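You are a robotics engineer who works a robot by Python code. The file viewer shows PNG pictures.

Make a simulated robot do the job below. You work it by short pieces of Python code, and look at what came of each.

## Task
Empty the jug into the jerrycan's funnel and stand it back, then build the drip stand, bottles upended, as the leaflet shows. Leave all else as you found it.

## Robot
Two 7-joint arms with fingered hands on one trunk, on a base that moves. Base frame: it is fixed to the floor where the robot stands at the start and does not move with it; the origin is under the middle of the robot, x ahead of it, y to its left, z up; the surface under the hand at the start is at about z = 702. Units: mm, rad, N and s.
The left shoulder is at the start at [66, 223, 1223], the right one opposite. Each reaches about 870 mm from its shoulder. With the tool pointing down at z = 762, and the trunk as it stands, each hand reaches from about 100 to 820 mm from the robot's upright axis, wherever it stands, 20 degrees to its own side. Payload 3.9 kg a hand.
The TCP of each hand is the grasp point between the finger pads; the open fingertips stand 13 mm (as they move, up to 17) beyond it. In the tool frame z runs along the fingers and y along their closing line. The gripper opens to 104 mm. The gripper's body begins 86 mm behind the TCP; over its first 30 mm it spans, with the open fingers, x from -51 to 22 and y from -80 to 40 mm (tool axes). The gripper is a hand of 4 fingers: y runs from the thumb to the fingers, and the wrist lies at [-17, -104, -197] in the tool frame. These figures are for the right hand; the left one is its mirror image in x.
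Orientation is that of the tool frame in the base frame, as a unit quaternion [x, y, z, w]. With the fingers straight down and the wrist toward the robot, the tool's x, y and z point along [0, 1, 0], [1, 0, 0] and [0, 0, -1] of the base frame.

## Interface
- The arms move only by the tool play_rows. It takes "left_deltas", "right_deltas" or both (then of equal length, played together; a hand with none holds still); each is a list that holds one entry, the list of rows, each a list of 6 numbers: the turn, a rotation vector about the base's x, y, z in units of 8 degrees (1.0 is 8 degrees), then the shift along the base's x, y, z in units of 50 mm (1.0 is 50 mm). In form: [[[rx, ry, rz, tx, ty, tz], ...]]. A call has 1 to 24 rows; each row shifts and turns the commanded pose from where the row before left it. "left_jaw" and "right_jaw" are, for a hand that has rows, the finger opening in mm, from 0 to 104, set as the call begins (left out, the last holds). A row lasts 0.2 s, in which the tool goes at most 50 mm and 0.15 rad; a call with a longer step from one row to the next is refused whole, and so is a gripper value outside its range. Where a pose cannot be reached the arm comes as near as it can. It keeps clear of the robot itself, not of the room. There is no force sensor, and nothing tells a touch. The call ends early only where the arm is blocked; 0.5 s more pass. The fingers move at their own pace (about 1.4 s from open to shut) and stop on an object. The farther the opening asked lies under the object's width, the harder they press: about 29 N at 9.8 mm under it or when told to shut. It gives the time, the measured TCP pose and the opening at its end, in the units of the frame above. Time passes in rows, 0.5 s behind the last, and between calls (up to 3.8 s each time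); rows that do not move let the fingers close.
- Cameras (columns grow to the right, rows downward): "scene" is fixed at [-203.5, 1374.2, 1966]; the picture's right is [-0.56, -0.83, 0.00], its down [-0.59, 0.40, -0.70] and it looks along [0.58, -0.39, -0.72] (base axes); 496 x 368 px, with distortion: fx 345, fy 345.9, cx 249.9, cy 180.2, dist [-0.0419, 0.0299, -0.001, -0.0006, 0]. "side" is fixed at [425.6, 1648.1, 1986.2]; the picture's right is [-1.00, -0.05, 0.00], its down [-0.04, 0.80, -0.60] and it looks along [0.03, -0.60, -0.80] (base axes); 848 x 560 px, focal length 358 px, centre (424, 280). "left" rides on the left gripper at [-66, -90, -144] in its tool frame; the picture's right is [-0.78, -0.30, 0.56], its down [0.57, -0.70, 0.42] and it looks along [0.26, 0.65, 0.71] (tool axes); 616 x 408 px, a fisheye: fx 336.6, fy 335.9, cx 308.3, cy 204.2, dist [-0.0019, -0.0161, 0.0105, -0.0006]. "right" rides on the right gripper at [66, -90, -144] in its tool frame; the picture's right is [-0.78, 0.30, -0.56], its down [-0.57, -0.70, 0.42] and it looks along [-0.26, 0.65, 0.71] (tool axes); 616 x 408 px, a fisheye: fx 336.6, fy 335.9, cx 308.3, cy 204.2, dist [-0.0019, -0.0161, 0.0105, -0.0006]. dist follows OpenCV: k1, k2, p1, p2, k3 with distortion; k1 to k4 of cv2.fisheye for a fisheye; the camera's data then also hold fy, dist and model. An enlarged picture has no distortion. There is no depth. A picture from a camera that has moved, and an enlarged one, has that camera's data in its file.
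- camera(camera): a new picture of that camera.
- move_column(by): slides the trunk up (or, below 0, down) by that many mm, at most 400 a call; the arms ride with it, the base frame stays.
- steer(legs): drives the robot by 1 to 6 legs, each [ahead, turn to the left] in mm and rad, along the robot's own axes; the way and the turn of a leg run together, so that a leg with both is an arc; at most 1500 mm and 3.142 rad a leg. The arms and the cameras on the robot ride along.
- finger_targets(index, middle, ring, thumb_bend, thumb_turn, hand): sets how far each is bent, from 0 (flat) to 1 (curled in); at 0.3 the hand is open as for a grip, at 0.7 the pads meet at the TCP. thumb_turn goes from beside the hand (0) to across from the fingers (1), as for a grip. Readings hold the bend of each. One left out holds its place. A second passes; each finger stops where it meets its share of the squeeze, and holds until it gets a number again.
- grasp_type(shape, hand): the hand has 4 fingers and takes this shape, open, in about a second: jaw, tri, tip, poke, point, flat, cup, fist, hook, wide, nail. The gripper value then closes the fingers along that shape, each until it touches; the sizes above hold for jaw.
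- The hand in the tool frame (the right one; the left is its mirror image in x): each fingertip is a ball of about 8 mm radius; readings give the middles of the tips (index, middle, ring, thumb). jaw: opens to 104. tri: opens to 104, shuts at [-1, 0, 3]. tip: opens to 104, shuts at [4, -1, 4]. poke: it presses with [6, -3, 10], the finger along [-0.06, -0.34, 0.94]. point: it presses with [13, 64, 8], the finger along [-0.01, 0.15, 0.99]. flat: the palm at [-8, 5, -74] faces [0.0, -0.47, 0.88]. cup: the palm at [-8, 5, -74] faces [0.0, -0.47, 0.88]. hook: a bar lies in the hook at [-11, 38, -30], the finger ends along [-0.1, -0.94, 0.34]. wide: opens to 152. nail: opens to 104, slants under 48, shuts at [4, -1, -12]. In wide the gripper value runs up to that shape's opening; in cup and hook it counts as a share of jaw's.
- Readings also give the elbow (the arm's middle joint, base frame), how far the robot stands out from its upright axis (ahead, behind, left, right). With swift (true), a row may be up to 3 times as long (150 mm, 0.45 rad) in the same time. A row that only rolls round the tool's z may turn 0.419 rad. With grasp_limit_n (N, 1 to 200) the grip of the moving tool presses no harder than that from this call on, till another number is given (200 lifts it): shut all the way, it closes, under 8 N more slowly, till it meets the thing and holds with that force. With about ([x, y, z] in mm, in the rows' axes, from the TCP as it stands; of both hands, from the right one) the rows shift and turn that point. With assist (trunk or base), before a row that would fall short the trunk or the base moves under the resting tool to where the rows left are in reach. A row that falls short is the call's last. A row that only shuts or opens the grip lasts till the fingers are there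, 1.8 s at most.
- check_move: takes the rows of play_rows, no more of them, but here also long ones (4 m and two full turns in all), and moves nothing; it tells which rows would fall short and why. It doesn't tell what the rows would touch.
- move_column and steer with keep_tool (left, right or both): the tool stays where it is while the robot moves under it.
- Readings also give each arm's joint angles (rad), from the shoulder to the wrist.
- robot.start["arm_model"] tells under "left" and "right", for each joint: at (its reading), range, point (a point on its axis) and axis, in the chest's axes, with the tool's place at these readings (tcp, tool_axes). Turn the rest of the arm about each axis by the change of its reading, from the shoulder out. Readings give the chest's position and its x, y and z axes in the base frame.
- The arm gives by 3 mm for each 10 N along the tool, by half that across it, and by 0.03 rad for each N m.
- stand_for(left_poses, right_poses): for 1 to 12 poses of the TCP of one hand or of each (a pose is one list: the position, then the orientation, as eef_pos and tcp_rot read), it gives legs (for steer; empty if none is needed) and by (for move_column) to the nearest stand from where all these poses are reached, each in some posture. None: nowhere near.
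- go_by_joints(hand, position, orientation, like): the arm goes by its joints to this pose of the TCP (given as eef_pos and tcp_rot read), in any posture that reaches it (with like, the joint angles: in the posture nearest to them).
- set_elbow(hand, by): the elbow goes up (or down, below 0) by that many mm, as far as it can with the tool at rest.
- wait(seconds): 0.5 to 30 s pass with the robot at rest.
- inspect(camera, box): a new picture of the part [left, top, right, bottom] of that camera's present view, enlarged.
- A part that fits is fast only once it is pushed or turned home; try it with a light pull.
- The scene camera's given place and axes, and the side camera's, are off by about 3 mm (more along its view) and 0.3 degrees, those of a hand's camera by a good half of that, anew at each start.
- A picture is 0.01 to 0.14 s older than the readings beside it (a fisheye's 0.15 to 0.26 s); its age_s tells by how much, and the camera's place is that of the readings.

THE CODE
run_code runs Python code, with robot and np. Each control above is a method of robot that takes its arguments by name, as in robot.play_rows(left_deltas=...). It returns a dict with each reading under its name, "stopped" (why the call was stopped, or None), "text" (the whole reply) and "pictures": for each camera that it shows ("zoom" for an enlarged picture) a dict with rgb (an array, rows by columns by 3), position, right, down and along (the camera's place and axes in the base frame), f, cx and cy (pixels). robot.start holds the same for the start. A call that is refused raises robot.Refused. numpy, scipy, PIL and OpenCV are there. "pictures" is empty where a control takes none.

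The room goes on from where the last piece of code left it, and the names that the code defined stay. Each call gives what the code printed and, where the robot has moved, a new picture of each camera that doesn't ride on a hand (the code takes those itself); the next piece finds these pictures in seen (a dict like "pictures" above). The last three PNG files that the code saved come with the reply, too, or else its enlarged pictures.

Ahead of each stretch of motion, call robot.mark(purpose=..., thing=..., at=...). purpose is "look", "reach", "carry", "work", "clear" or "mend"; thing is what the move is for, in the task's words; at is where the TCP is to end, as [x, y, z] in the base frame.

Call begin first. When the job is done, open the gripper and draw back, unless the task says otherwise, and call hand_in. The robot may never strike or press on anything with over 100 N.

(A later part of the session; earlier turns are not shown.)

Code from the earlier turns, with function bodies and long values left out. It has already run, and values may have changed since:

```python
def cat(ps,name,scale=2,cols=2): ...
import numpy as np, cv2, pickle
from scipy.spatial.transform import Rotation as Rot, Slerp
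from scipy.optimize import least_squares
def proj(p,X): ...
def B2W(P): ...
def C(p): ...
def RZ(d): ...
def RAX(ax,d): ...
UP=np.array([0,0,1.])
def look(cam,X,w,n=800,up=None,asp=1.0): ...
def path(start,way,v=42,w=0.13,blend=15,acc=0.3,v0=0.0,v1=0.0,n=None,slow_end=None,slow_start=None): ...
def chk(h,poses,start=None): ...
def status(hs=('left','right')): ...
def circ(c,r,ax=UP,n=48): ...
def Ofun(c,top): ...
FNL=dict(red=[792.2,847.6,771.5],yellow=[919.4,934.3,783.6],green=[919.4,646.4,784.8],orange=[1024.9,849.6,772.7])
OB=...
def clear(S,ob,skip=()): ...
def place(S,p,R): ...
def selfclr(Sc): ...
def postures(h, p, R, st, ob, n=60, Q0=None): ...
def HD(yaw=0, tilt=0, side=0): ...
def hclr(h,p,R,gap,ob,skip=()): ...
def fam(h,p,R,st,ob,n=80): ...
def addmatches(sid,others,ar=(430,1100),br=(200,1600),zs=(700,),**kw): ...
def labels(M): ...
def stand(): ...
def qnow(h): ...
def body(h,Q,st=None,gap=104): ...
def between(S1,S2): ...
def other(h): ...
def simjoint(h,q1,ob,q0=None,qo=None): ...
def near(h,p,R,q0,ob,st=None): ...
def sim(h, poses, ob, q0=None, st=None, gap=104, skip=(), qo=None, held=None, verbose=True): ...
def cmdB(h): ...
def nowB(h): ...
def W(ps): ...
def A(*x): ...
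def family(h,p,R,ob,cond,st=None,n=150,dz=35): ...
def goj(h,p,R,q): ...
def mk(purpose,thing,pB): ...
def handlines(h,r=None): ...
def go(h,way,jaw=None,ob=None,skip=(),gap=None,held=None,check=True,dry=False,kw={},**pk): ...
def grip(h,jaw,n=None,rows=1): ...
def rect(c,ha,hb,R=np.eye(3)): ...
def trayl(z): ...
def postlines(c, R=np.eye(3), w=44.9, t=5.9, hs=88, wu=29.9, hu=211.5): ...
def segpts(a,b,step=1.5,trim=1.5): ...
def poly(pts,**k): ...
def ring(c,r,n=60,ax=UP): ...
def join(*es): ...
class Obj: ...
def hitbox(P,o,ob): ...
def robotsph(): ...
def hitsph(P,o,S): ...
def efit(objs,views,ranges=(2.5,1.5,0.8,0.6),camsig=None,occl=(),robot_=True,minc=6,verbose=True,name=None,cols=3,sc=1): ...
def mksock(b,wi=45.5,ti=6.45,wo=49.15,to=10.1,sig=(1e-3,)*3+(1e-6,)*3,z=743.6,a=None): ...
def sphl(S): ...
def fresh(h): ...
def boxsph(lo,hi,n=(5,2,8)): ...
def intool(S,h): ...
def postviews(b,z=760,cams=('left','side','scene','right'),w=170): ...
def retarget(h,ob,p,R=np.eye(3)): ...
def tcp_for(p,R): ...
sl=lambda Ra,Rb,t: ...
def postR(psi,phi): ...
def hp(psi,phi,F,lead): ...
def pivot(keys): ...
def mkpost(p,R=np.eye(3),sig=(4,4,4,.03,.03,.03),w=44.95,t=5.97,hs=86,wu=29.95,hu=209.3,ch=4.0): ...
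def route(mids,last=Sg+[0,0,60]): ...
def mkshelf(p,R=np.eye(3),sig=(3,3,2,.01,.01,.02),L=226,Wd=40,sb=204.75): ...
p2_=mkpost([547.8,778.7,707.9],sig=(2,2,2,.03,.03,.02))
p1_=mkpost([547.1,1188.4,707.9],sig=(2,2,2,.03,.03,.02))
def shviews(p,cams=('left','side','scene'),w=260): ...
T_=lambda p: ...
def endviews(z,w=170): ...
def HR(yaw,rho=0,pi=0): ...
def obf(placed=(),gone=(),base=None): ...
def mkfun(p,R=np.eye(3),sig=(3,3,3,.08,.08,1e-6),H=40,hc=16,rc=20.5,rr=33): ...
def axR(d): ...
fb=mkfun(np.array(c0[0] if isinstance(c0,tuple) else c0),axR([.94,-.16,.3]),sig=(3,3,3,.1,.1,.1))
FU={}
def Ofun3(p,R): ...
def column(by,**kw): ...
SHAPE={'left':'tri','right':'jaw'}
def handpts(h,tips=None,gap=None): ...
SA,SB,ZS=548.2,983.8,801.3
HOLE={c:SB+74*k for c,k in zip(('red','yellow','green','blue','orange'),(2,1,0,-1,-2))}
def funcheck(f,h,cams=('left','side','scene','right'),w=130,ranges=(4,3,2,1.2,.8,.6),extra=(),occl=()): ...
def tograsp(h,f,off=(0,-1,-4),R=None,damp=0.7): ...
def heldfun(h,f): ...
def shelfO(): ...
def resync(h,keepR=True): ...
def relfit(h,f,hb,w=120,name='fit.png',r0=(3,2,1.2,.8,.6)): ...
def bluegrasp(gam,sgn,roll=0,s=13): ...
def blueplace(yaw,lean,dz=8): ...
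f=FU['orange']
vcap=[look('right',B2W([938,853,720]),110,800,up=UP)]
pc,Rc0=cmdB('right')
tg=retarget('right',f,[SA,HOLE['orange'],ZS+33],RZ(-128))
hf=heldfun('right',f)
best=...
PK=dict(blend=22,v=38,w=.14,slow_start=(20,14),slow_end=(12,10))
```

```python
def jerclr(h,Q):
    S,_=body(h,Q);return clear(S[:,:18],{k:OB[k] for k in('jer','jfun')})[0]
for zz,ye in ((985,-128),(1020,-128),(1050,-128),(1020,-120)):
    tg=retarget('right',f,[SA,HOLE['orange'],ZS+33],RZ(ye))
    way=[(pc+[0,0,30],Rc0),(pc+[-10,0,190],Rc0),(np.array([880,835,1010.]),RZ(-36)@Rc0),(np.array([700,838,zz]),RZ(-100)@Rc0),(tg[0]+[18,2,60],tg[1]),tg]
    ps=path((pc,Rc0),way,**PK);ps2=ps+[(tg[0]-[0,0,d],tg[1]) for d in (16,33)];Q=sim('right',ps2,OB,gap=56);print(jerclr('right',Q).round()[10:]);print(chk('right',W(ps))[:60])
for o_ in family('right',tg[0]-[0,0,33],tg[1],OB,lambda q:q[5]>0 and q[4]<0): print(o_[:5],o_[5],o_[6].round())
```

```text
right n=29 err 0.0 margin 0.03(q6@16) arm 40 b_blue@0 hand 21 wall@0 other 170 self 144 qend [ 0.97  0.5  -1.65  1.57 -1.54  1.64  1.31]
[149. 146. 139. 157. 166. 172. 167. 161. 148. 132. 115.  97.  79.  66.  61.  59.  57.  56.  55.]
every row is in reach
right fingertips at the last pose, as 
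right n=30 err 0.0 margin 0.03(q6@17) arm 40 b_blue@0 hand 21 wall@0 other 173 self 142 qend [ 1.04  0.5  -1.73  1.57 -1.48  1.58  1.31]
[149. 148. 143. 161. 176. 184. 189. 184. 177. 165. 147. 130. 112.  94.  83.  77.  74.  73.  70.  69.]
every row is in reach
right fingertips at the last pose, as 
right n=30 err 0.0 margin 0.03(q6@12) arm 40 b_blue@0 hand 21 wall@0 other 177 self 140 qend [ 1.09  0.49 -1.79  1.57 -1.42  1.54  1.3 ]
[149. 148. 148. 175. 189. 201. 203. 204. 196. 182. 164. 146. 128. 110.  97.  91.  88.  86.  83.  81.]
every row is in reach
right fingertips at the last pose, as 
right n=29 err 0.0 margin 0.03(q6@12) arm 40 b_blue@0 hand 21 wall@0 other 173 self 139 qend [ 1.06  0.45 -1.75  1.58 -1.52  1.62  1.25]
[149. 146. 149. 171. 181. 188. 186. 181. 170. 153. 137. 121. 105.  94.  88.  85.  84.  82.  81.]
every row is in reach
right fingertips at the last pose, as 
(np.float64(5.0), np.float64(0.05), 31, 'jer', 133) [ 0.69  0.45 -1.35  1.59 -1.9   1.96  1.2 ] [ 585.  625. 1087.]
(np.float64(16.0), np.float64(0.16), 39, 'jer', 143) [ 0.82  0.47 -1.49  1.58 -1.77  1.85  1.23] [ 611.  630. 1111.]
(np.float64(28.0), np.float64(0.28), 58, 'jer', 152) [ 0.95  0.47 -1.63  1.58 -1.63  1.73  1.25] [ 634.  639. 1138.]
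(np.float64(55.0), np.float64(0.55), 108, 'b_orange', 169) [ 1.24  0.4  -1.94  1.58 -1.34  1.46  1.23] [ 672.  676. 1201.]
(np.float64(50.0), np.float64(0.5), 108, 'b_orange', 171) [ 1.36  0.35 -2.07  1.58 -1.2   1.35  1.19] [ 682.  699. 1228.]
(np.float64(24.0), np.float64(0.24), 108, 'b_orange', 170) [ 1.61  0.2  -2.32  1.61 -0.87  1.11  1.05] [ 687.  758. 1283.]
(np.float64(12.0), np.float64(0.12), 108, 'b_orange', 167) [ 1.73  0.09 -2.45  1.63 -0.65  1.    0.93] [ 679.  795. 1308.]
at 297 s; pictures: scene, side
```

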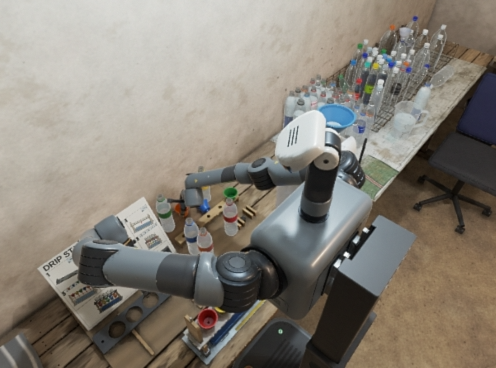

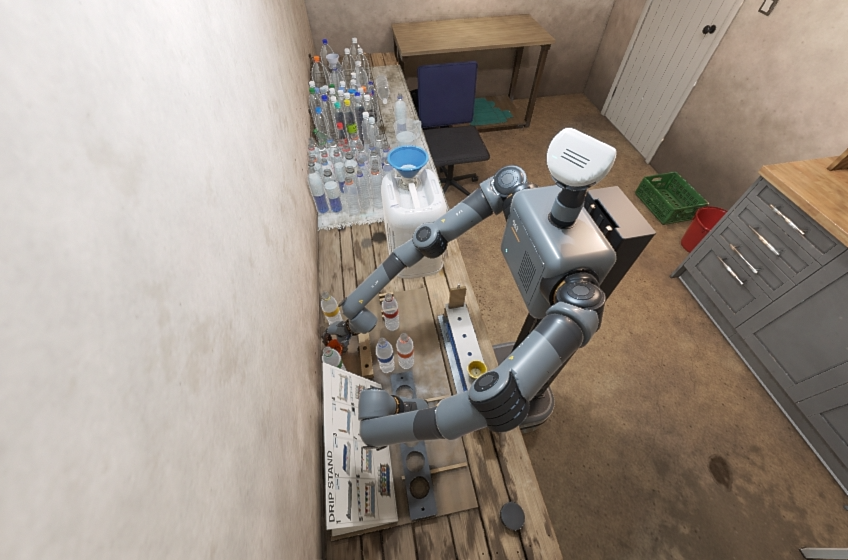

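```python
tg=retarget('right',f,[SA,HOLE['orange'],ZS+34],RZ(-124))
mk('carry','orange funnel',tg[0]-[0,0,31])
way=[(pc+[0,0,30],Rc0),(pc+[-10,0,190],Rc0),(np.array([880,835,1010.]),RZ(-36)@Rc0),(np.array([700,838,1020]),RZ(-98)@Rc0),(tg[0]+[14,3,60],tg[1]),tg]
r=go('right',way,ob=OB,gap=56,held=hf,**PK);status(('right',));print(r['right_fingertips'],jerclr('right',qnow('right')))
f.p=np.array([SA,HOLE['orange'],ZS+36]);f.R=np.eye(3)
vs=funcheck(f,'right',extra=[shelfO()],occl=[p1_,p2_],ranges=(6,4,3,2,1.2,.8,.6))
```

```text
right n=27 err 0.0 margin 0.03(q6@12) arm 40 b_blue@0 hand 21 wall@0 other 174 self 137 held 10 shelf@26 qend [ 1.09  0.52 -1.71  1.67 -1.46  1.64  1.32]
right B [544.78 840.46 868.7 ] err [-1.26  1.63 -2.22] [ 0.05 -0.2  -0.4 ] gap 50.8 q [ 1.3   0.47 -1.92  1.67 -1.27  1.45  1.29] elb [ 676.64  666.95 1223.5 ]
t 303.4 chest [ 306.99  923.53 1287.6 ] base [76.5, 966.9, 0.261]
[[10.2, 36.9, 4.4], [-10.3, 31.0, 4.0], [-30.6, -5.0, -63.7], [-0.4, -32.8, 2.8]] [132.52]
[v1 o1 n32 0.05] [v2 o1 n3 0.07] [v3 o0 n115 0.11] [v3 o1 n142 0.03]
 obj 0 p [543.8  837.94 838.42] rot [1.38 0.06 0.  ] +- [0.41 0.37 0.53] [0.35 0.24 0.  ]
 obj 1 p [547.85 983.96 800.92] rot [0.03 0.02 0.06] +- [0.19 0.27 0.26] [0.05 0.11 0.05]
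rim in tool [ 6.55  2.16 -7.73] axis [ 0.   -0.02  1.  ] spout tip [543.77 838.51 814.43]
at 303 s; pictures: scene, side, fit.png
```

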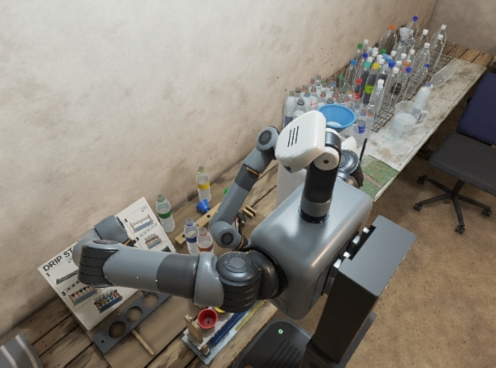

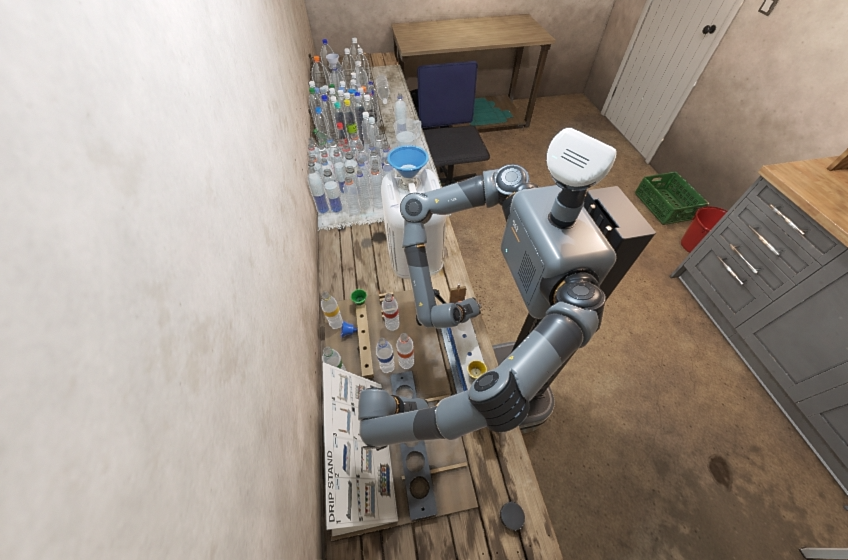

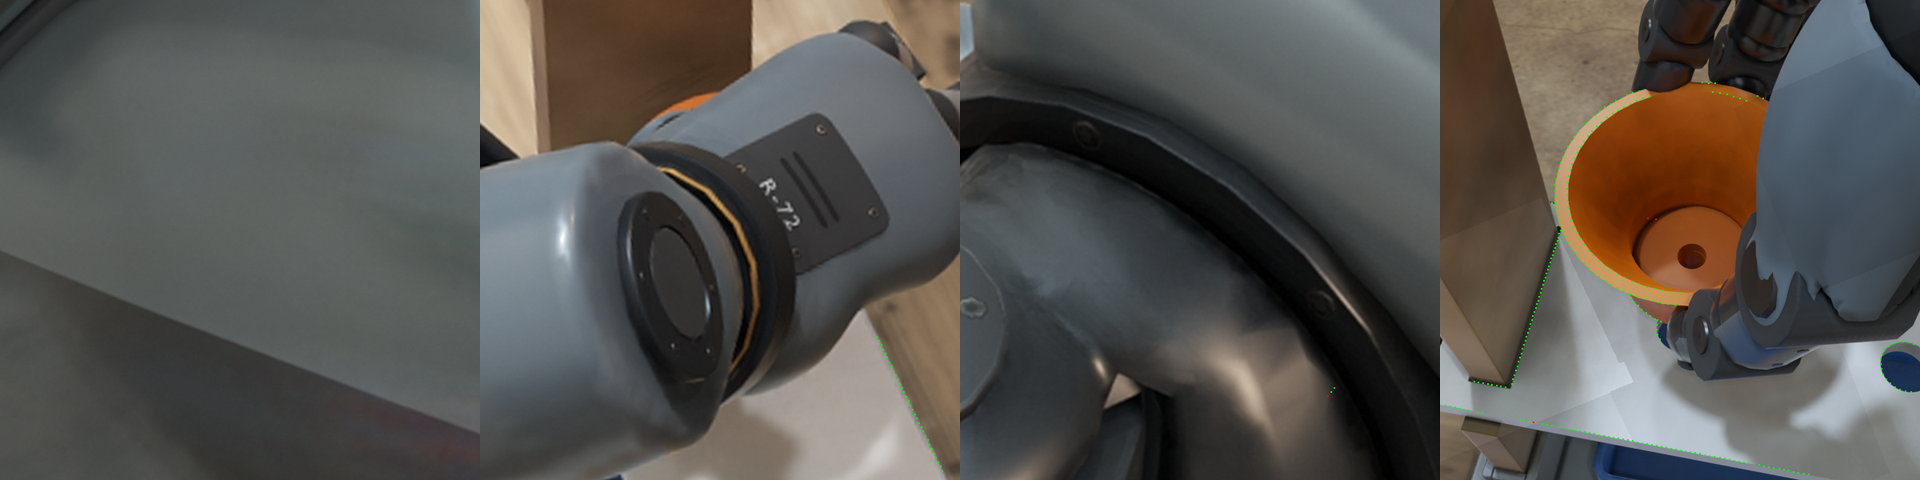

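```python
_mkfun0=mkfun
def addfloor(o):
    o.E,o.D=join((o.E,o.D),ring([0,0,3],17.5,90),ring([0,0,3],4.1,30));return o
f=addfloor(_mkfun0(f.p,f.R));FU['orange']=f
v=look('right',B2W(f.p+[0,0,5]),150,1100,up=UP)
S_=shelfO();efit([f,S_],[v],ranges=(2,1.2,.8,.6),name='fit.png',cols=1,occl=[p2_],robot_=True);print(f.p-f.R[:,2]*24-(S_.p+S_.R@[0,-148,0]))
```

```text
[v0 o0 n98 0.12] [v0 o1 n72 0.06]
 obj 0 p [547.76 839.5  841.8 ] rot [ 2.9  -4.09  0.05] +- [0.39 0.29 0.48] [0.38 0.2  0.  ]
 obj 1 p [548.32 983.77 801.24] rot [0.   0.   0.13] +- [0.27 0.27 0.27] [0.06 0.11 0.05]
[ 0.8   4.94 16.66]
at 303 s; pictures: fit.png
```

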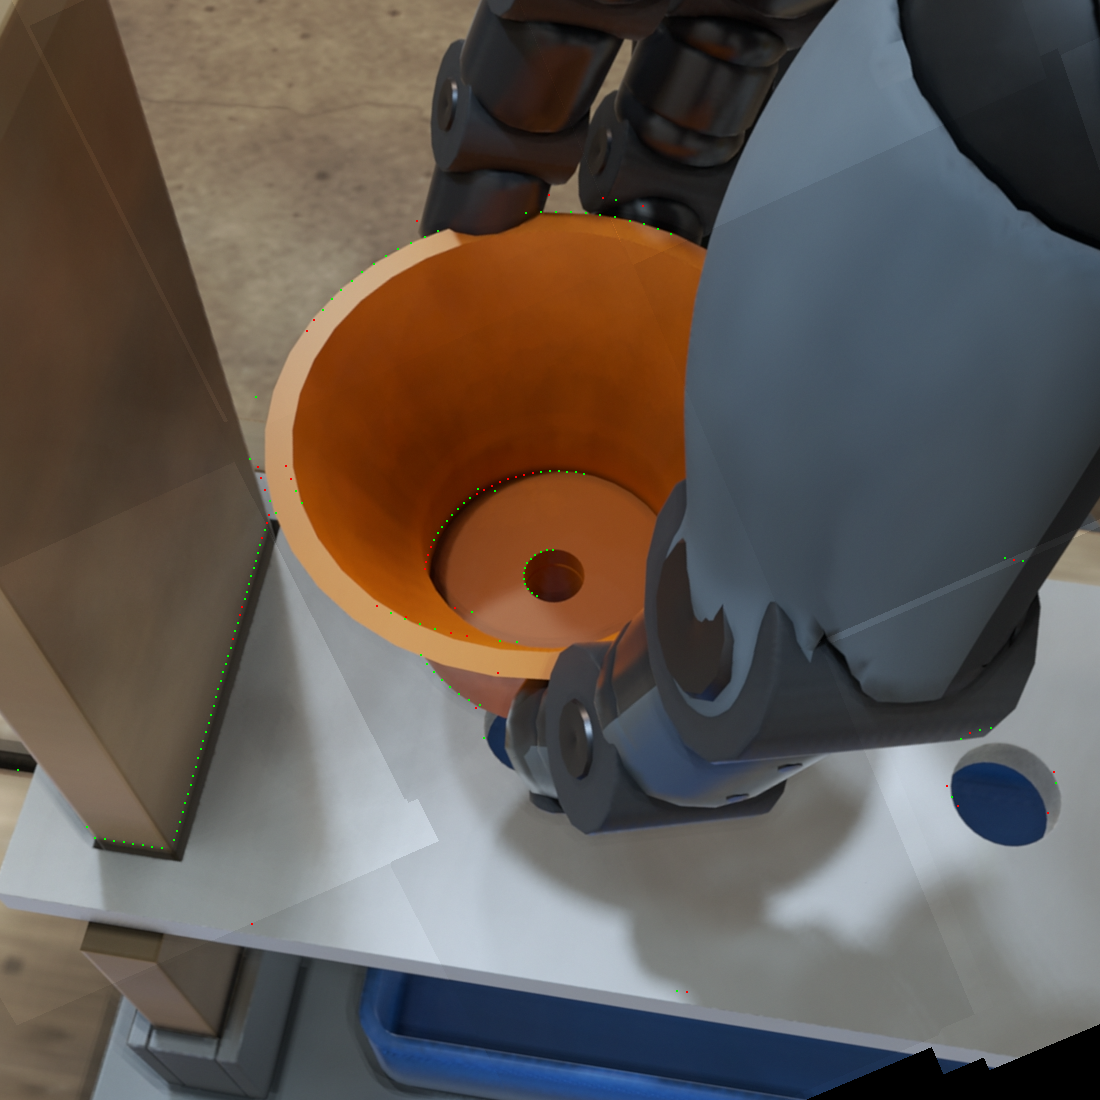

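```python
f.p=np.array([543.8,837.9,838.4]);f.R=np.eye(3);S_=shelfO()
efit([f,S_],[v],ranges=(5,4,3,2,1.2,.8,.6),name='fit.png',cols=1,occl=[p2_],robot_=True);print(f.p-f.R[:,2]*24-(S_.p+S_.R@[0,-148,0]))
```

```text
[v0 o0 n94 0.14] [v0 o1 n163 0.03]
 obj 0 p [541.62 837.21 836.18] rot [-0.26 -2.44 -0.  ] +- [0.5  0.3  0.71] [0.43 0.19 0.  ]
 obj 1 p [548.94 984.04 801.06] rot [0.01 0.05 0.13] +- [0.27 0.27 0.27] [0.06 0.11 0.05]
[-6.62  1.07 11.18]
at 303 s; pictures: fit.png
```

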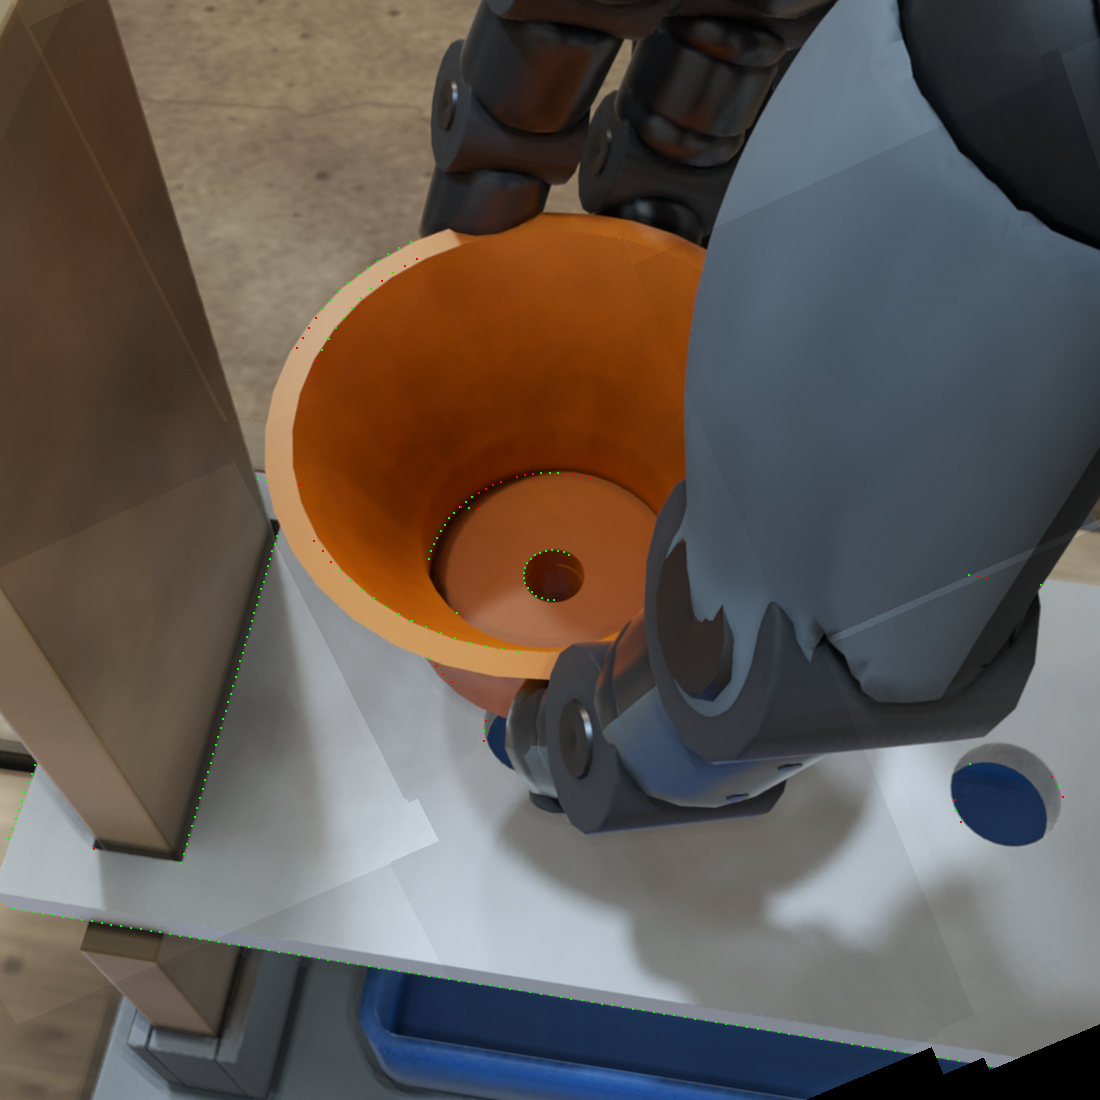

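```python
def cdist(v,P,uv):
    Q=proj(C(v),B2W(P));A_,B_=Q[:-1],Q[1:];d=B_-A_;t=np.clip(((np.array(uv)[:,None]-A_)*d).sum(2)/(d*d).sum(1),0,1)
    e=np.array(uv)[:,None]-(A_+t[...,None]*d);n=np.linalg.norm(e,axis=2);j=n.argmin(1);i=np.arange(len(j))
    return n[i,j]*np.sign(e[i,j,0]*d[j,1]-e[i,j,1]*d[j,0])
def manfun(v,f,outer,inner,centre,floor=()):
    def res(x):
        R=Rot.from_rotvec([x[3],x[4],0]).as_matrix();P=lambda z,r_: circ([0,0,z],r_,UP,120)@R.T+x[:3]
        r=[cdist(v,P(40,33),outer),cdist(v,P(40,30),inner),2*(proj(C(v),B2W((R@[0,0,3]+x[:3])[None]))[0]-centre)]
        return np.concatenate(r)
    s=least_squares(res,np.r_[f.p,0,0],x_scale=[1,1,1,.02,.02]);f.p=s.x[:3];f.R=Rot.from_rotvec([s.x[3],s.x[4],0]).as_matrix();print('funnel',f.p,np.degrees(s.x[3:]),'res',s.fun.round(1))
manfun(v,f,[(449,229),(266,440),(330,603),(420,655),(550,678),(555,213),(640,224),(320,305)],[(293,440),(350,312),(345,572),(460,637),(540,652),(460,245)],(554,576))
def res(x):
    h=circ([SA,HOLE['blue'],ZS],8.5,UP,60)+x
    r=[cdist(v,h,[(951,790),(1061,800),(1003,744),(1010,846)])]
    for P,uv in (([SA+30.75,SB-204.75+6.85,ZS],(181,860)),([SA-30.75,SB-204.75+6.85,ZS],(278,521)),([SA+40,SB-225,ZS],(0,893))):
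        r.append(proj(C(v),B2W((np.array(P)+x)[None]))[0]-uv)
    return np.concatenate(r)
s=least_squares(res,np.zeros(3));print(s.x,s.fun.round(1));print('tip-hole',f.p-f.R[:,2]*24-(np.array([SA+.3,HOLE['orange'],ZS])+s.x))
```

```text
funnel [544.91 838.83 835.19] [1.73 0.23] res [ 0.4  0.3 -4.5 -0.5 -1.1  0.6  0.1 -4.2  2.   1.6  1.6  3.8 -0.1  0.9 -0.2  0.3]
[ 1.81  1.34 -3.62] [ 0.7 -1.2  1.  -0.9  3.6  1.4  4.4  0.7 -5.7 -0.2]
tip-hole [-5.49  2.4  13.52]
at 303 s; pictures: none, as the robot has not moved
```

```python
tip=f.p-f.R[:,2]*24;p,R=retarget('right',f,tip+[4.9,-2.5,24-3],np.eye(3))
r=go('right',[(p,R),(p-[0,0,30],R)],v=8,w=.03,blend=3,slow_start=(8,3.5));status(('right',));print(r['right_fingertips'])
f=FU['orange']=_mkfun0([SA,HOLE['orange'],ZS+4])
vs=funcheck(f,'right',extra=[shelfO()],occl=[p1_,p2_])
```

```text
right B [551.01 839.42 837.3 ] err [ 0.31  1.29 -0.62] [ 0.11 -0.24 -0.19] gap 50.9 q [ 1.25  0.41 -1.95  1.55 -1.29  1.45  1.26] elb [ 675.15  676.28 1204.8 ]
t 305.7 chest [ 306.92  923.65 1287.6 ] base [76.5, 966.9, 0.261]
[[10.2, 36.9, 4.4], [-10.3, 31.0, 4.0], [-30.2, -4.2, -63.1], [1.0, -32.7, 3.2]]
[v1 o1 n15 0.08] [v2 o1 n1 0.04] [v3 o0 n49 0.12] [v3 o1 n149 0.03]
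 obj 0 p [547.99 834.69 801.59] rot [-3.95 -1.07  0.  ] +- [1.36 0.99 1.88] [0.74 0.57 0.  ]
 obj 1 p [548.45 983.78 801.35] rot [-0.02  0.02  0.12] +- [0.2  0.23 0.25] [0.05 0.1  0.04]
rim in tool [ 2.65  4.32 -3.15] axis [-0.02  0.07  1.  ] spout tip [548.44 833.04 777.65]
at 306 s; pictures: scene, side, fit.png
```

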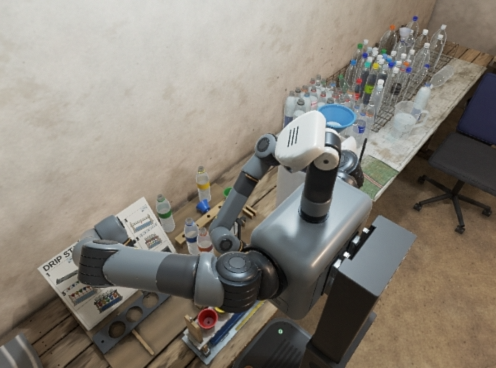

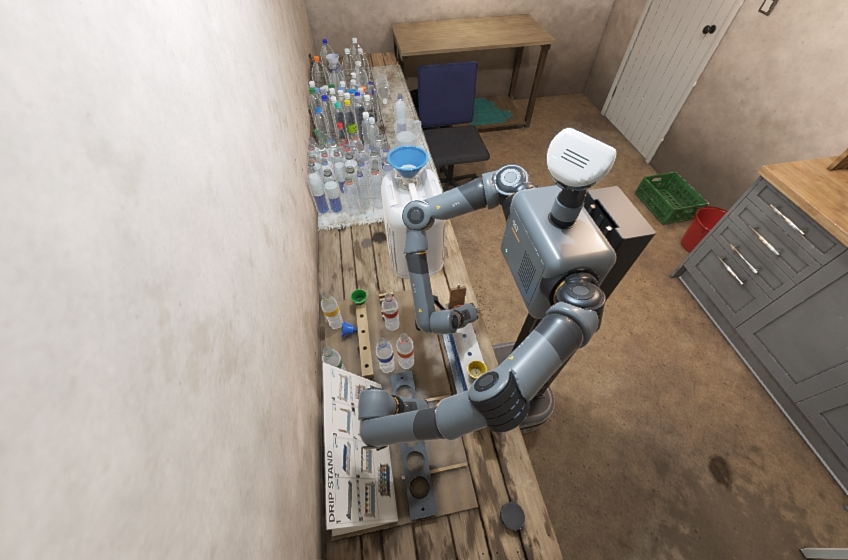

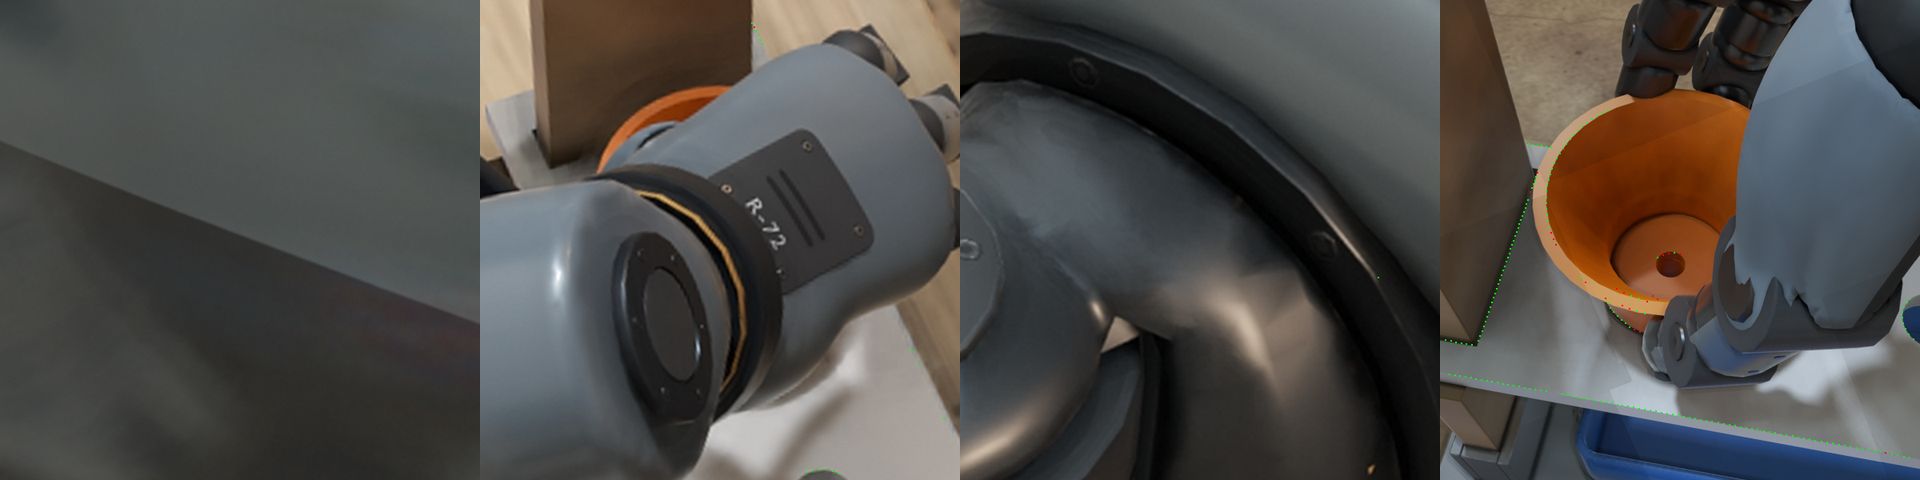

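```python
OB['s_orange']=Ofun([SA,HOLE['orange']],ZS+40);SHAPE['right']='jaw';o3=obf(gone=('blue',))
p0,R0=cmdB('right')
for roll in (-4,-8,-12):
  for gam in (86,90,94):
    gb,Rb_=bluegrasp(gam,1,roll);print(roll,gam,[hclr('right',gb+[-k*.1,0,k],Rb_,54,o3,skip=('table',)) for k in (0,25,50,90,140)])
gb,Rb_=bluegrasp(90,1,-8);Rin=Rb_.T@fb.R;pin=Rb_.T@(fb.p-gb)
wb=[(p0+[0,4,50],R0),(np.array([660,840,950.]),HR(-190,10)),(np.array([800,800,1020.]),HD(125,5)),(gb+[-30,0,230],Rb_),(gb+[-10,0,100],Rb_),(gb,Rb_)]
ps=path((p0,R0),wb,blend=25,w=.14);Qb=sim('right',ps,o3,gap=56,skip=('table','s_orange'));print(np.abs(np.diff(Qb,axis=0)).max(0),Qb[:,5].round(1))
for yaw in (0,-20):
    pp,Rp=blueplace(yaw,8)
    w2=[(gb+[4,0,40],Rb_),(gb+[-25,0,220],Rb_),(np.array([800,840,1020.]),sl(Rb_,Rp,.4)),(np.array([600,900,960.]),sl(Rb_,Rp,.9)),(pp+[0,0,50],Rp),(pp,Rp)]
    ps=path((gb,Rb_),w2,blend=25,w=.14);Q=sim('right',ps,o3,q0=Qb[-1],gap=48,skip=('table','shelf'));print(np.abs(np.diff(Q,axis=0)).max(0),Q[:,5].round(1),jerclr('right',Q).min())
```

```text
-4 86 [(4, 'b_yellow'), (11, 'b_yellow'), (22, 'b_yellow'), (28, 'b_yellow'), (36, 'b_yellow')]
-4 90 [(12, 'rack'), (17, 'rack'), (25, 'b_yellow'), (29, 'b_yellow'), (36, 'b_yellow')]
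-4 94 [(11, 'rack'), (17, 'rack'), (25, 'b_yellow'), (29, 'b_yellow'), (37, 'b_yellow')]
-8 86 [(7, 'b_yellow'), (14, 'b_yellow'), (25, 'b_yellow'), (29, 'b_yellow'), (37, 'b_yellow')]
-8 90 [(12, 'rack'), (17, 'rack'), (25, 'b_yellow'), (29, 'b_yellow'), (38, 'b_yellow')]
-8 94 [(10, 'rack'), (17, 'rack'), (26, 'b_yellow'), (29, 'b_yellow'), (38, 'b_yellow')]
-12 86 [(9, 'b_yellow'), (17, 'rack'), (26, 'b_yellow'), (30, 'b_yellow'), (39, 'b_yellow')]
-12 90 [(13, 'rack'), (17, 'rack'), (26, 'b_yellow'), (30, 'b_yellow'), (39, 'b_yellow')]
-12 94 [(10, 'rack'), (16, 'rack'), (25, 'b_red'), (30, 'b_yellow'), (39, 'b_yellow')]
right n=24 err 0.4 margin 0.08(q4@23) arm 35 jer@20 hand 12 rack@23 other 186 self 165 qend [ 0.9   0.28 -1.49  0.12 -0.6   0.74  1.01]
[0.08 0.13 0.06 0.22 0.07 0.1  0.14] [1.5 1.5 1.5 1.5 1.4 1.4 1.4 1.4 1.3 1.3 1.2 1.1 1.1 1.  0.9 0.8 0.7 0.6 0.6 0.6 0.6 0.6 0.7 0.7]
right n=22 err 259.5 margin 0.03(q7@10) arm 39 jer@2 hand 15 rack@0 other 193 self 43 qend [ 0.91  1.07 -1.46  2.48 -2.83  0.87  2.97]
[0.5  0.13 0.46 0.23 0.52 0.2  0.55] [0.7 0.7 0.6 0.6 0.6 0.6 0.6 0.5 0.3 0.3 0.5 0.7 0.7 0.7 0.7 0.8 0.8 0.9 0.9 0.9 0.9 0.9] 38.62900102042194
right n=22 err 281.4 margin 0.03(q7@9) arm 30 jer@20 hand 15 rack@0 other 188 self 36 qend [ 0.74  0.99 -1.28  2.48 -2.83  1.19  2.97]
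[0.54 0.13 0.61 0.23 0.56 0.31 0.53] [0.7 0.7 0.6 0.6 0.6 0.6 0.6 0.5 0.3 0.5 0.8 1.  1.1 1.1 1.2 1.3 1.4 1.4 1.4 1.3 1.2 1.2] 29.624772780683713
at 306 s; pictures: none, as the robot has not moved
```

```python
gb,Rb_=bluegrasp(90,1,-10);Rin=Rb_.T@fb.R;pin=Rb_.T@(fb.p-gb)
for yaw in (0,-25):
    pp,Rp=blueplace(yaw,8);print('place',yaw);fam('right',pp,Rp,stand(),o3,n=120)
print('green pick');fam('right',np.array(FNL['green'])-[0,0,2],HR(10,0),stand(),o3)
print('green place');fam('right',[SA,HOLE['green'],ZS+37],HR(20,0),stand(),o3)
print('green place180');fam('right',[SA,HOLE['green'],ZS+37],HR(-175,0),stand(),o3)
for q in ([0.99,0.47,-1.44,0.72,1.98,-0.56,-1.46],[0.75,0.35,-0.73,0.72,1.27,-0.8,-1.44]):
  q=near('right',gb,Rb_,q,o3)[5]
  for yaw in (0,-25):
    pp,Rp=blueplace(yaw,8)
    w2=[(gb+[4,0,40],Rb_),(gb+[-25,0,220],Rb_),(np.array([800,840,1020.]),sl(Rb_,Rp,.4)),(np.array([600,900,960.]),sl(Rb_,Rp,.9)),(pp+[0,0,50],Rp),(pp,Rp)]
    ps=path((gb,Rb_),w2,blend=25,w=.14);Q=sim('right',ps,o3,q0=q,gap=48,skip=('table','shelf'));print(np.abs(np.diff(Q,axis=0)).max(0),Q[:,5].round(1),jerclr('right',Q).min())
```

```text
place 0
       (np.float64(86.0), np.float64(0.86), 93, 'jer', 151) [-0.01  0.77 -1.57  1.66 -1.92 -1.02  0.82] [ 381.  523. 1059.]
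       (np.float64(53.0), np.float64(0.53), 120, 'post2', 125) [-0.62  0.63 -1.1   1.96  0.76  0.57 -2.4 ] [ 219.  565. 1084.]
       (np.float64(28.0), np.float64(0.28), 105, 'jer', 150) [-0.06  0.8  -1.61  2.03  1.39  0.97 -2.72] [ 367.  514. 1066.]
       (np.float64(18.0), np.float64(0.18), 120, 'post2', 92) [-0.88  0.37 -0.55  1.9   2.68 -0.51  1.94] [ 160.  634. 1101.]
place -25
       (np.float64(81.0), np.float64(0.81), 146, 'table', 119) [-0.31  0.48 -1.34  1.51 -1.91 -1.2   0.67] [ 295.  597. 1029.]
       (np.float64(50.0), np.float64(0.5), 146, 'table', 91) [-0.64  0.36 -0.96  1.55 -2.36 -0.92  0.86] [ 211.  635. 1056.]
       (np.float64(36.0), np.float64(0.36), 146, 'table', 80) [-0.73  0.33 -1.09  1.84  0.9   0.83 -2.65] [ 184.  652. 1073.]
       (np.float64(16.0), np.float64(0.16), 45, 'jer', 121) [ 0.26  0.44 -1.91  1.88  1.81  1.72 -2.84] [ 454.  606. 1022.]
green pick
       (np.float64(38.0), np.float64(0.4), 38, 'jer', 120) [ 0.27 -0.01  0.21  1.33  0.16 -0.96 -0.34] [ 487.  704. 1016.]
       (np.float64(15.0), np.float64(0.15), 45, 'jer', 183) [ 1.35 -0.25  2.19  1.19 -0.62 -0.8  -1.48] [ 648.  814. 1195.]
green place
       (np.float64(44.0), np.float64(0.44), 103, 'post2', 34) [-0.15  0.43 -1.39  2.07 -0.63 -1.29  1.09] [ 341.  608. 1015.]
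       (np.float64(34.0), np.float64(0.34), 54, 'jer', 34) [ 0.94  0.44 -2.09  2.17 -0.07 -1.55  2.04] [ 623.  641. 1124.]
       (np.float64(17.0), np.float64(0.17), 129, 'post2', 32) [ 1.42  0.17 -1.98  2.08 -2.69  1.45 -0.93] [ 678.  758. 1233.]
       (np.float64(16.0), np.float64(0.36), 16, 'jer', 34) [ 0.7   0.5  -1.95  2.15 -0.2  -1.54  1.82] [ 574.  610. 1084.]
       (np.float64(15.0), np.float64(0.15), 121, 'post2', 34) [-0.38  0.35 -0.95  2.26  2.72  1.19 -2.58] [ 282.  629. 1023.]
green place180
       (np.float64(66.0), np.float64(0.66), 101, 'jer', 167) [ 1.06  0.36 -1.59  1.85  1.66 -1.32 -1.58] [ 652.  679. 1157.]
       (np.float64(66.0), np.float64(0.66), 126, 'b_orange', 180) [ 1.31  0.29 -1.9   1.48 -1.09  1.1   1.11] [ 677.  717. 1212.]
       (np.float64(49.0), np.float64(0.49), 74, 'jer', 145) [ 0.85  0.35 -1.44  1.85  1.5  -1.51 -1.58] [ 617.  666. 1109.]
       (np.float64(42.0), np.float64(0.42), 82, 'jer', 136) [ 0.77  0.3  -1.34  1.46 -1.71  1.59  1.19] [ 602.  675. 1091.]
right n=22 err 0.0 margin 0.05(q4@12) arm -8 jer@17 hand 3 s_orange@19 other 239 self 13 qend [ 0.32  0.69 -1.97  1.64 -1.61 -1.3   0.77]
[0.16 0.11 0.14 0.23 0.54 0.13 0.39] [-0.5 -0.5 -0.5 -0.5 -0.5 -0.5 -0.5 -0.3 -0.4 -0.5 -0.6 -0.7 -0.8 -0.9 -1.  -1.1 -1.2 -1.2 -1.3 -1.3 -1.3 -1.3] -7.859667325461558
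right n=22 err 0.0 margin 0.03(q6@17) arm 4 jer@15 hand 7 s_orange@19 other 228 self -3 qend [ 0.48  0.29 -2.26  1.52 -0.99 -1.93  0.76]
[0.12 0.17 0.16 0.23 0.51 0.23 0.49] [-0.5 -0.5 -0.5 -0.5 -0.5 -0.5 -0.5 -0.3 -0.5 -0.6 -0.8 -1.  -1.2 -1.5 -1.7 -1.9 -2.  -2.  -2.  -2.  -1.9 -1.9] 4.130485119622044
right n=22 err 1.7 margin 0.03(q4@12) arm -24 jer@8 hand 3 s_orange@19 other 239 self 13 qend [-0.31  0.74 -1.19  1.69 -2.27 -0.78  0.98]
[0.34 0.24 0.2  0.22 0.61 0.36 0.56] [-0.8 -0.8 -0.9 -1.  -1.  -1.1 -1.2 -1.1 -1.1 -1.1 -1.  -1.  -0.8 -0.7 -0.5 -0.1 -0.4 -0.6 -0.7 -0.7 -0.8 -0.8] -23.678708257023207
right n=22 err 0.0 margin 0.08(q4@12) arm -27 jer@10 hand 7 s_orange@19 other 228 self -3 qend [-0.2   0.49 -1.47  1.5  -1.78 -1.3   0.65]
[0.12 0.08 0.14 0.22 0.34 0.07 0.14] [-0.8 -0.8 -0.9 -1.  -1.  -1.1 -1.2 -1.2 -1.1 -1.1 -1.2 -1.2 -1.2 -1.1 -1.1 -1.1 -1.2 -1.2 -1.3 -1.3 -1.3 -1.3] -26.880540591780388
at 306 s; pictures: none, as the robot has not moved
```

```python
def simj(h,q0,q1,ob,st=None,gap=50,held=None,qo=None):
    st=st or stand();Q=np.array([q0*(1-t)+q1*t for t in np.linspace(0,1,31)]);S,P=body(h,Q,st,gap);cl,nm=clear(S,ob);Rb=RZ(st[3]);c=np.array(st[:3])
    Sc=S[:,10:].copy();Sc[...,:3]=(Sc[...,:3]-c)@Rb;So,_=body(other(h),qnow(other(h)) if qo is None else qo,st);d=P[-1]-P[0];dev=np.linalg.norm(np.cross(P-P[0],d/np.linalg.norm(d)),axis=1).max()
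    t=f'clear {cl.min():.0f} {nm[cl.argmin()]}@{cl.argmin()} self {selfclr(Sc).min():.0f} other {between(S,So[0]).min():.0f} dev {dev:.0f} zmin {P[:,2].min():.0f}'
    return min(cl.min(),selfclr(Sc).min()),t,P
st0=stand()
for dz in (0,-30):
    st=(st0[0],st0[1],st0[2]+dz,st0[3])
    ps=path((p0+[0,0,50],R0),wb[1:-3]+[(gb+[-30,0,230],Rb_),(gb+[-10,0,100],Rb_),(gb,Rb_)],blend=25,w=.14);Qb=sim('right',ps,o3,st=st,gap=56,skip=('table','s_orange'))
    for lift in ((gb+[-25,0,250],Rb_),(np.array([850,820,1020.]),RAX([0,1,0],-25)@Rb_)):
        Ql=sim('right',path((gb,Rb_),[(gb+[4,0,40],Rb_),(gb+[-20,0,200],Rb_),lift]),o3,st=st,q0=Qb[-1],gap=50,skip=('table',))
        for yaw in (0,-20):
            pp,Rp=blueplace(yaw,8);res_=[]
            for o_ in postures('right',pp+[0,0,90],Rp,st,o3,100):
                if o_[0]>30: c_,t_,P=simj('right',Ql[-1],o_[5],o3,st);res_.append((c_,t_,o_[5]))
            res_.sort(key=lambda x:-x[0]);print('   yaw',yaw,res_[0][1:] if res_ else None)
```

```text
right n=23 err 0.0 margin 0.15(q4@22) arm 40 jer@19 hand 12 rack@22 other 197 self 161 qend [ 0.91  0.31 -1.5   0.19 -0.68  0.7   1.09]
right n=10 err 0.0 margin 0.26(q4@0) arm 44 jer@3 hand 15 rack@0 other 323 self 209 qend [ 1.34  1.07 -1.64  1.32 -1.02  0.69  1.86]
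   yaw 0 ('clear -51 post2@18 self 89 other 253 dev 172 zmin 768', array([-0.58,  0.81, -0.97,  2.05, -2.36, -0.55,  0.93]))
   yaw -20 ('clear -42 post2@20 self 87 other 213 dev 173 zmin 785', array([ 0.05,  0.64, -1.75,  1.88, -1.56, -1.44,  0.41]))
right n=12 err 0.0 margin 0.03(q7@9) arm 44 jer@2 hand 15 rack@0 other 258 self 210 qend [ 1.25  1.32 -1.42  2.08 -2.28  0.57  2.97]
   yaw 0 ('clear -24 post2@13 self 87 other 205 dev 84 zmin 885', array([-0.66,  0.77, -0.88,  2.07, -2.51, -0.49,  1.04]))
   yaw -20 ('clear -23 jer@12 self 59 other 178 dev 106 zmin 890', array([-0.73,  0.53, -1.  ,  1.92, -2.27, -0.77,  0.68]))
right n=23 err 0.0 margin 0.49(q6@0) arm 25 jer@20 hand 12 rack@22 other 207 self 137 qend [ 0.95  0.52 -1.54  0.53 -0.78  0.62  1.28]
right n=10 err 0.0 margin 0.53(q4@0) arm 27 jer@2 hand 15 rack@0 other 317 self 233 qend [ 1.4   1.11 -1.66  1.35 -1.01  0.73  1.88]
   yaw 0 ('clear -51 post2@18 self 68 other 249 dev 183 zmin 756', array([-0.6 ,  0.86, -0.99,  2.15, -2.27, -0.54,  0.82]))
   yaw -20 ('clear -49 jer@12 self 43 other 211 dev 202 zmin 741', array([-0.77,  0.55, -1.01,  2.02, -2.24, -0.74,  0.6 ]))
right n=12 err 0.0 margin 0.03(q7@10) arm 28 jer@2 hand 15 rack@0 other 257 self 219 qend [ 1.43  1.36 -1.54  2.1  -2.19  0.55  2.97]
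   yaw 0 ('clear -32 jer@16 self 73 other 210 dev 82 zmin 881', array([-0.33,  0.94, -1.27,  2.12, -1.98, -0.74,  0.62]))
   yaw -20 ('clear -37 jer@13 self 39 other 178 dev 113 zmin 875', array([-0.83,  0.52, -0.95,  2.03, -2.33, -0.69,  0.66]))
at 306 s; pictures: none, as the robot has not moved
```

```python
def handS(h,p,R,gap=None,tips=None): return place(handpts(h,tips=tips,gap=gap),np.array(p,float),R)
gb,Rb_=bluegrasp(90,1,-8,s=16);Rin=Rb_.T@fb.R;pin=Rb_.T@(fb.p-gb)
tipsB=[[11,38,3],[-11,41,4],[-34,64,0],[0,-38,2]]
print(clear(handS('right',gb,Rb_,tips=tipsB),o3,skip=('table',)),clear(handS('right',gb,Rb_,tips=tipsB),{'f':OB['f_blue']}))
wb=[(p0+[0,4,50],R0),(np.array([660,840,960.]),HR(-190,10)),(np.array([800,800,1020.]),HD(125,5)),(gb+[-30,0,225],Rb_),(gb+[-10,0,100],Rb_),(gb,Rb_)]
Qb=sim('right',path((p0,R0),wb,blend=25,w=.14),o3,gap=66,skip=('table','s_orange'));print(jerclr('right',Qb).round())
for dyaw in (80,96):
  for H in ([675,915,930],[680,915,980]):
    Rh=RZ(dyaw)@Rb_;H=np.array(H,float)
    w2=[(gb+[5,0,30],Rb_),(gb+[-20,0,215],Rb_),(np.array([840,830,1010.]),RZ(dyaw*.45)@Rb_),(H+[25,-15,35],RZ(dyaw*.92)@Rb_),(H,Rh)]
    Q=sim('right',path((gb,Rb_),w2,blend=25,w=.14),o3,q0=Qb[-1],gap=50,skip=('table',));print('   jer',jerclr('right',Q).min(),'q6',Q[:,5].max())
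    fp,fR=H+Rh@pin,Rh@Rin;ax=fR[:,2];yl=-Rh[:,2];Rl_=np.c_[np.cross(yl,-ax),yl,-ax];pl_=fp+ax*40-Rl_@[0,-1,-3]
    pw,Rw=cmdB('left');wl=[(np.array([740,1180,980.]),sl(Rw,Rl_,.5)),(pl_+ax*90,Rl_),(pl_,Rl_)]
    Ql=sim('left',path((pw,Rw),wl,blend=25,w=.14),o3,gap=76,qo=Q[-1])
    print('   hands',between(handS('left',pl_,Rl_,76)[None],handS('right',H,Rh,tips=tipsB)),ax)
    pb=np.array([SA,HOLE['blue'],ZS+36]);w3=[(pl_+ax*45,Rl_),(np.array([620,960,950.]),sl(Rl_,HR(-168),.6)),(pb+[0,0,50],HR(-168)),(pb,HR(-168))]
    sim('left',path((pl_,Rl_),w3,blend=25,w=.14),o3,q0=Ql[-1],gap=60)
```

```text
(np.float64(12.722076726505872), array('b_yellow', dtype=object)) (np.float64(5.111274535541284), array('f', dtype=object))
right n=24 err 1.9 margin 0.06(q4@23) arm 37 jer@20 hand 14 b_yellow@23 other 186 self 164 qend [ 0.9   0.26 -1.54  0.09 -0.55  0.75  1.  ]
[129. 134. 138. 139. 142. 143. 144. 143. 144. 144. 142. 140. 136. 128. 121. 114. 103.  79.  58.  42.  37.  48.  77. 101.]
right n=19 err 8.5 margin 0.04(q4@1) arm 32 jer@3 hand 8 b_yellow@1 other 224 self 196 qend [ 1.06  0.9  -1.43  1.79 -1.28  1.11  1.12]
   jer 32.37743670255584 q6 1.110632412898213
left n=17 err 0.0 margin 0.12(q6@7) arm 94 post1@16 hand 43 b_orange@16 other 8 self 229 qend [ 0.87  0.73 -1.86  1.3   0.33  1.51  0.35]
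   hands [7.84] [0.26 0.92 0.29]
left n=16 err 0.0 margin 0.31(q3@15) arm 96 post1@0 hand 21 s_orange@15 other -88 self 160 qend [ 1.57  0.36 -2.26  1.7  -0.62  0.68  0.99]
right n=19 err 8.5 margin 0.04(q4@1) arm 32 jer@3 hand 8 b_yellow@1 other 220 self 196 qend [ 1.12  0.95 -1.37  1.85 -1.22  1.17  1.16]
   jer 32.37170801945864 q6 1.1762519452212898
left n=17 err 0.0 margin 0.12(q6@7) arm 123 post1@16 hand 58 b_orange@15 other 8 self 239 qend [ 0.95  0.85 -1.85  1.49  0.35  1.44  0.38]
   hands [7.84] [0.26 0.92 0.29]
left n=16 err 0.0 margin 0.31(q3@15) arm 109 b_orange@15 hand 21 s_orange@15 other -88 self 160 qend [ 1.58  0.35 -2.26  1.7  -0.61  0.68  0.98]
right n=20 err 9.3 margin 0.03(q4@0) arm 33 jer@3 hand 7 b_yellow@1 other 232 self 196 qend [ 1.09  0.83 -1.44  1.71 -1.26  1.26  0.88]
   jer 33.46702828492603 q6 1.2639943114119323
left n=19 err 0.0 margin 0.23(q6@7) arm 51 post1@18 hand 20 post1@15 other 8 self 232 qend [ 0.77  0.89 -1.82  1.57  0.47  1.29  0.13]
   hands [7.84] [-0.    0.96  0.29]
left n=17 err 0.0 margin 0.27(q3@16) arm 53 post1@0 hand 21 s_orange@16 other -88 self 159 qend [ 1.61  0.33 -2.29  1.71 -0.54  0.66  0.94]
right n=20 err 9.3 margin 0.03(q4@0) arm 33 jer@3 hand 7 b_yellow@1 other 231 self 196 qend [ 1.15  0.87 -1.38  1.76 -1.2   1.33  0.93]
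   jer 33.428241921175115 q6 1.3292651030847396
left n=19 err 0.0 margin 0.23(q6@7) arm 79 post1@18 hand 30 post1@15 other 8 self 223 qend [ 0.84  1.   -1.81  1.75  0.5   1.22  0.15]
   hands [7.84] [-0.    0.96  0.29]
left n=17 err 0.0 margin 0.27(q3@16) arm 81 post1@0 hand 21 s_orange@16 other -88 self 159 qend [ 1.61  0.33 -2.3   1.71 -0.54  0.65  0.93]
at 306 s; pictures: none, as the robot has not moved
```

```python
st=(st0[0],st0[1],st0[2]-35,st0[3]);ps0=np.array([610,842,915.]);Rs0=HR(-178,14)
Hh=np.array([680,915,950.]);dyaw=84;Rh=RZ(dyaw)@Rb_
def jc(Q,st): S,_=body('right',Q,st);return clear(S[:,:18],{k:OB[k] for k in('jer','jfun')})[0]
for o_ in family('right',ps0,Rs0,o3,lambda q:q[5]>0 and q[4]<0,st=st,dz=25):
    wb2=[(np.array([800,800,1015.]),HD(125,5)),(gb+[-30,0,215],Rb_),(gb+[-10,0,100],Rb_),(gb,Rb_)]
    print(o_[6].round(),end=' ');Qb=sim('right',path((ps0,Rs0),wb2,blend=25,w=.14),o3,st=st,q0=o_[5],gap=66,skip=('table',))
    w2=[(gb+[3,0,30],Rb_),(gb+[-20,0,215],Rb_),(np.array([840,830,1010.]),RZ(dyaw*.45)@Rb_),(Hh+[25,-15,35],RZ(dyaw*.92)@Rb_),(Hh,Rh)]
    Q=sim('right',path((gb,Rb_),w2,blend=25,w=.14),o3,st=st,q0=Qb[-1],gap=50,skip=('table',),verbose=False);print('      jer',jc(Qb,st).min().round(),jc(Q,st).min().round(),Q[-1])
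```

```text
[ 607.  584. 1100.] right n=21 err 0.0 margin 0.04(q6@0) arm -29 jer@15 hand 13 b_yellow@20 other 235 self 160 qend [ 0.77  0.39 -0.61  0.45 -1.67  0.84  1.3 ]
      jer -29.0 -32.0 [ 0.71  0.72 -0.86  1.8  -1.56  1.59  1.18]
[ 624.  580. 1129.] right n=21 err 0.0 margin 0.14(q6@0) arm -18 jer@16 hand 13 b_yellow@20 other 235 self 160 qend [ 0.8   0.43 -0.81  0.46 -1.47  0.8   1.3 ]
      jer -18.0 -14.0 [ 0.82  0.8  -1.    1.81 -1.45  1.48  1.17]
[ 637.  580. 1154.] right n=21 err 0.0 margin 0.23(q6@0) arm -6 jer@17 hand 13 b_yellow@20 other 235 self 160 qend [ 0.83  0.45 -0.98  0.46 -1.31  0.76  1.3 ]
      jer -6.0 -4.0 [ 0.93  0.86 -1.12  1.82 -1.37  1.38  1.16]
[ 648.  582. 1178.] right n=21 err 0.0 margin 0.32(q6@0) arm -0 jer@17 hand 13 b_yellow@20 other 235 self 160 qend [ 0.85  0.48 -1.13  0.48 -1.15  0.73  1.29]
      jer -0.0 4.0 [ 1.02  0.9  -1.24  1.82 -1.29  1.3   1.14]
[ 668.  597. 1235.] right n=21 err 0.0 margin 0.48(q4@20) arm 16 jer@17 hand 13 b_yellow@20 other 235 self 160 qend [ 0.93  0.52 -1.45  0.52 -0.81  0.66  1.24]
      jer 16.0 18.0 [ 1.26  0.96 -1.52  1.84 -1.11  1.13  1.06]
[ 676.  612. 1269.] right n=21 err 0.0 margin 0.52(q4@20) arm 24 jer@18 hand 13 b_yellow@20 other 235 self 160 qend [ 0.97  0.54 -1.64  0.55 -0.6   0.61  1.2 ]
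      jer 24.0 27.0 [ 1.41  0.97 -1.69  1.86 -0.99  1.03  1.  ]
[ 681.  664. 1340.] right n=21 err 0.0 margin 0.36(q3@1) arm 40 jer@18 hand 13 b_yellow@20 other 235 self 160 qend [ 1.09  0.55 -2.01  0.65 -0.13  0.52  1.06]
      jer 40.0 42.0 [ 1.72  0.92 -2.06  1.89 -0.69  0.84  0.81]
[ 673.  708. 1379.] right n=21 err 0.0 margin 0.11(q3@6) arm 48 b_yellow@20 hand 13 b_yellow@20 other 235 self 160 qend [ 1.17  0.54 -2.23  0.73  0.19  0.48  0.91]
      jer 51.0 53.0 [ 1.9   0.84 -2.27  1.93 -0.44  0.74  0.62]
at 306 s; pictures: none, as the robot has not moved
```

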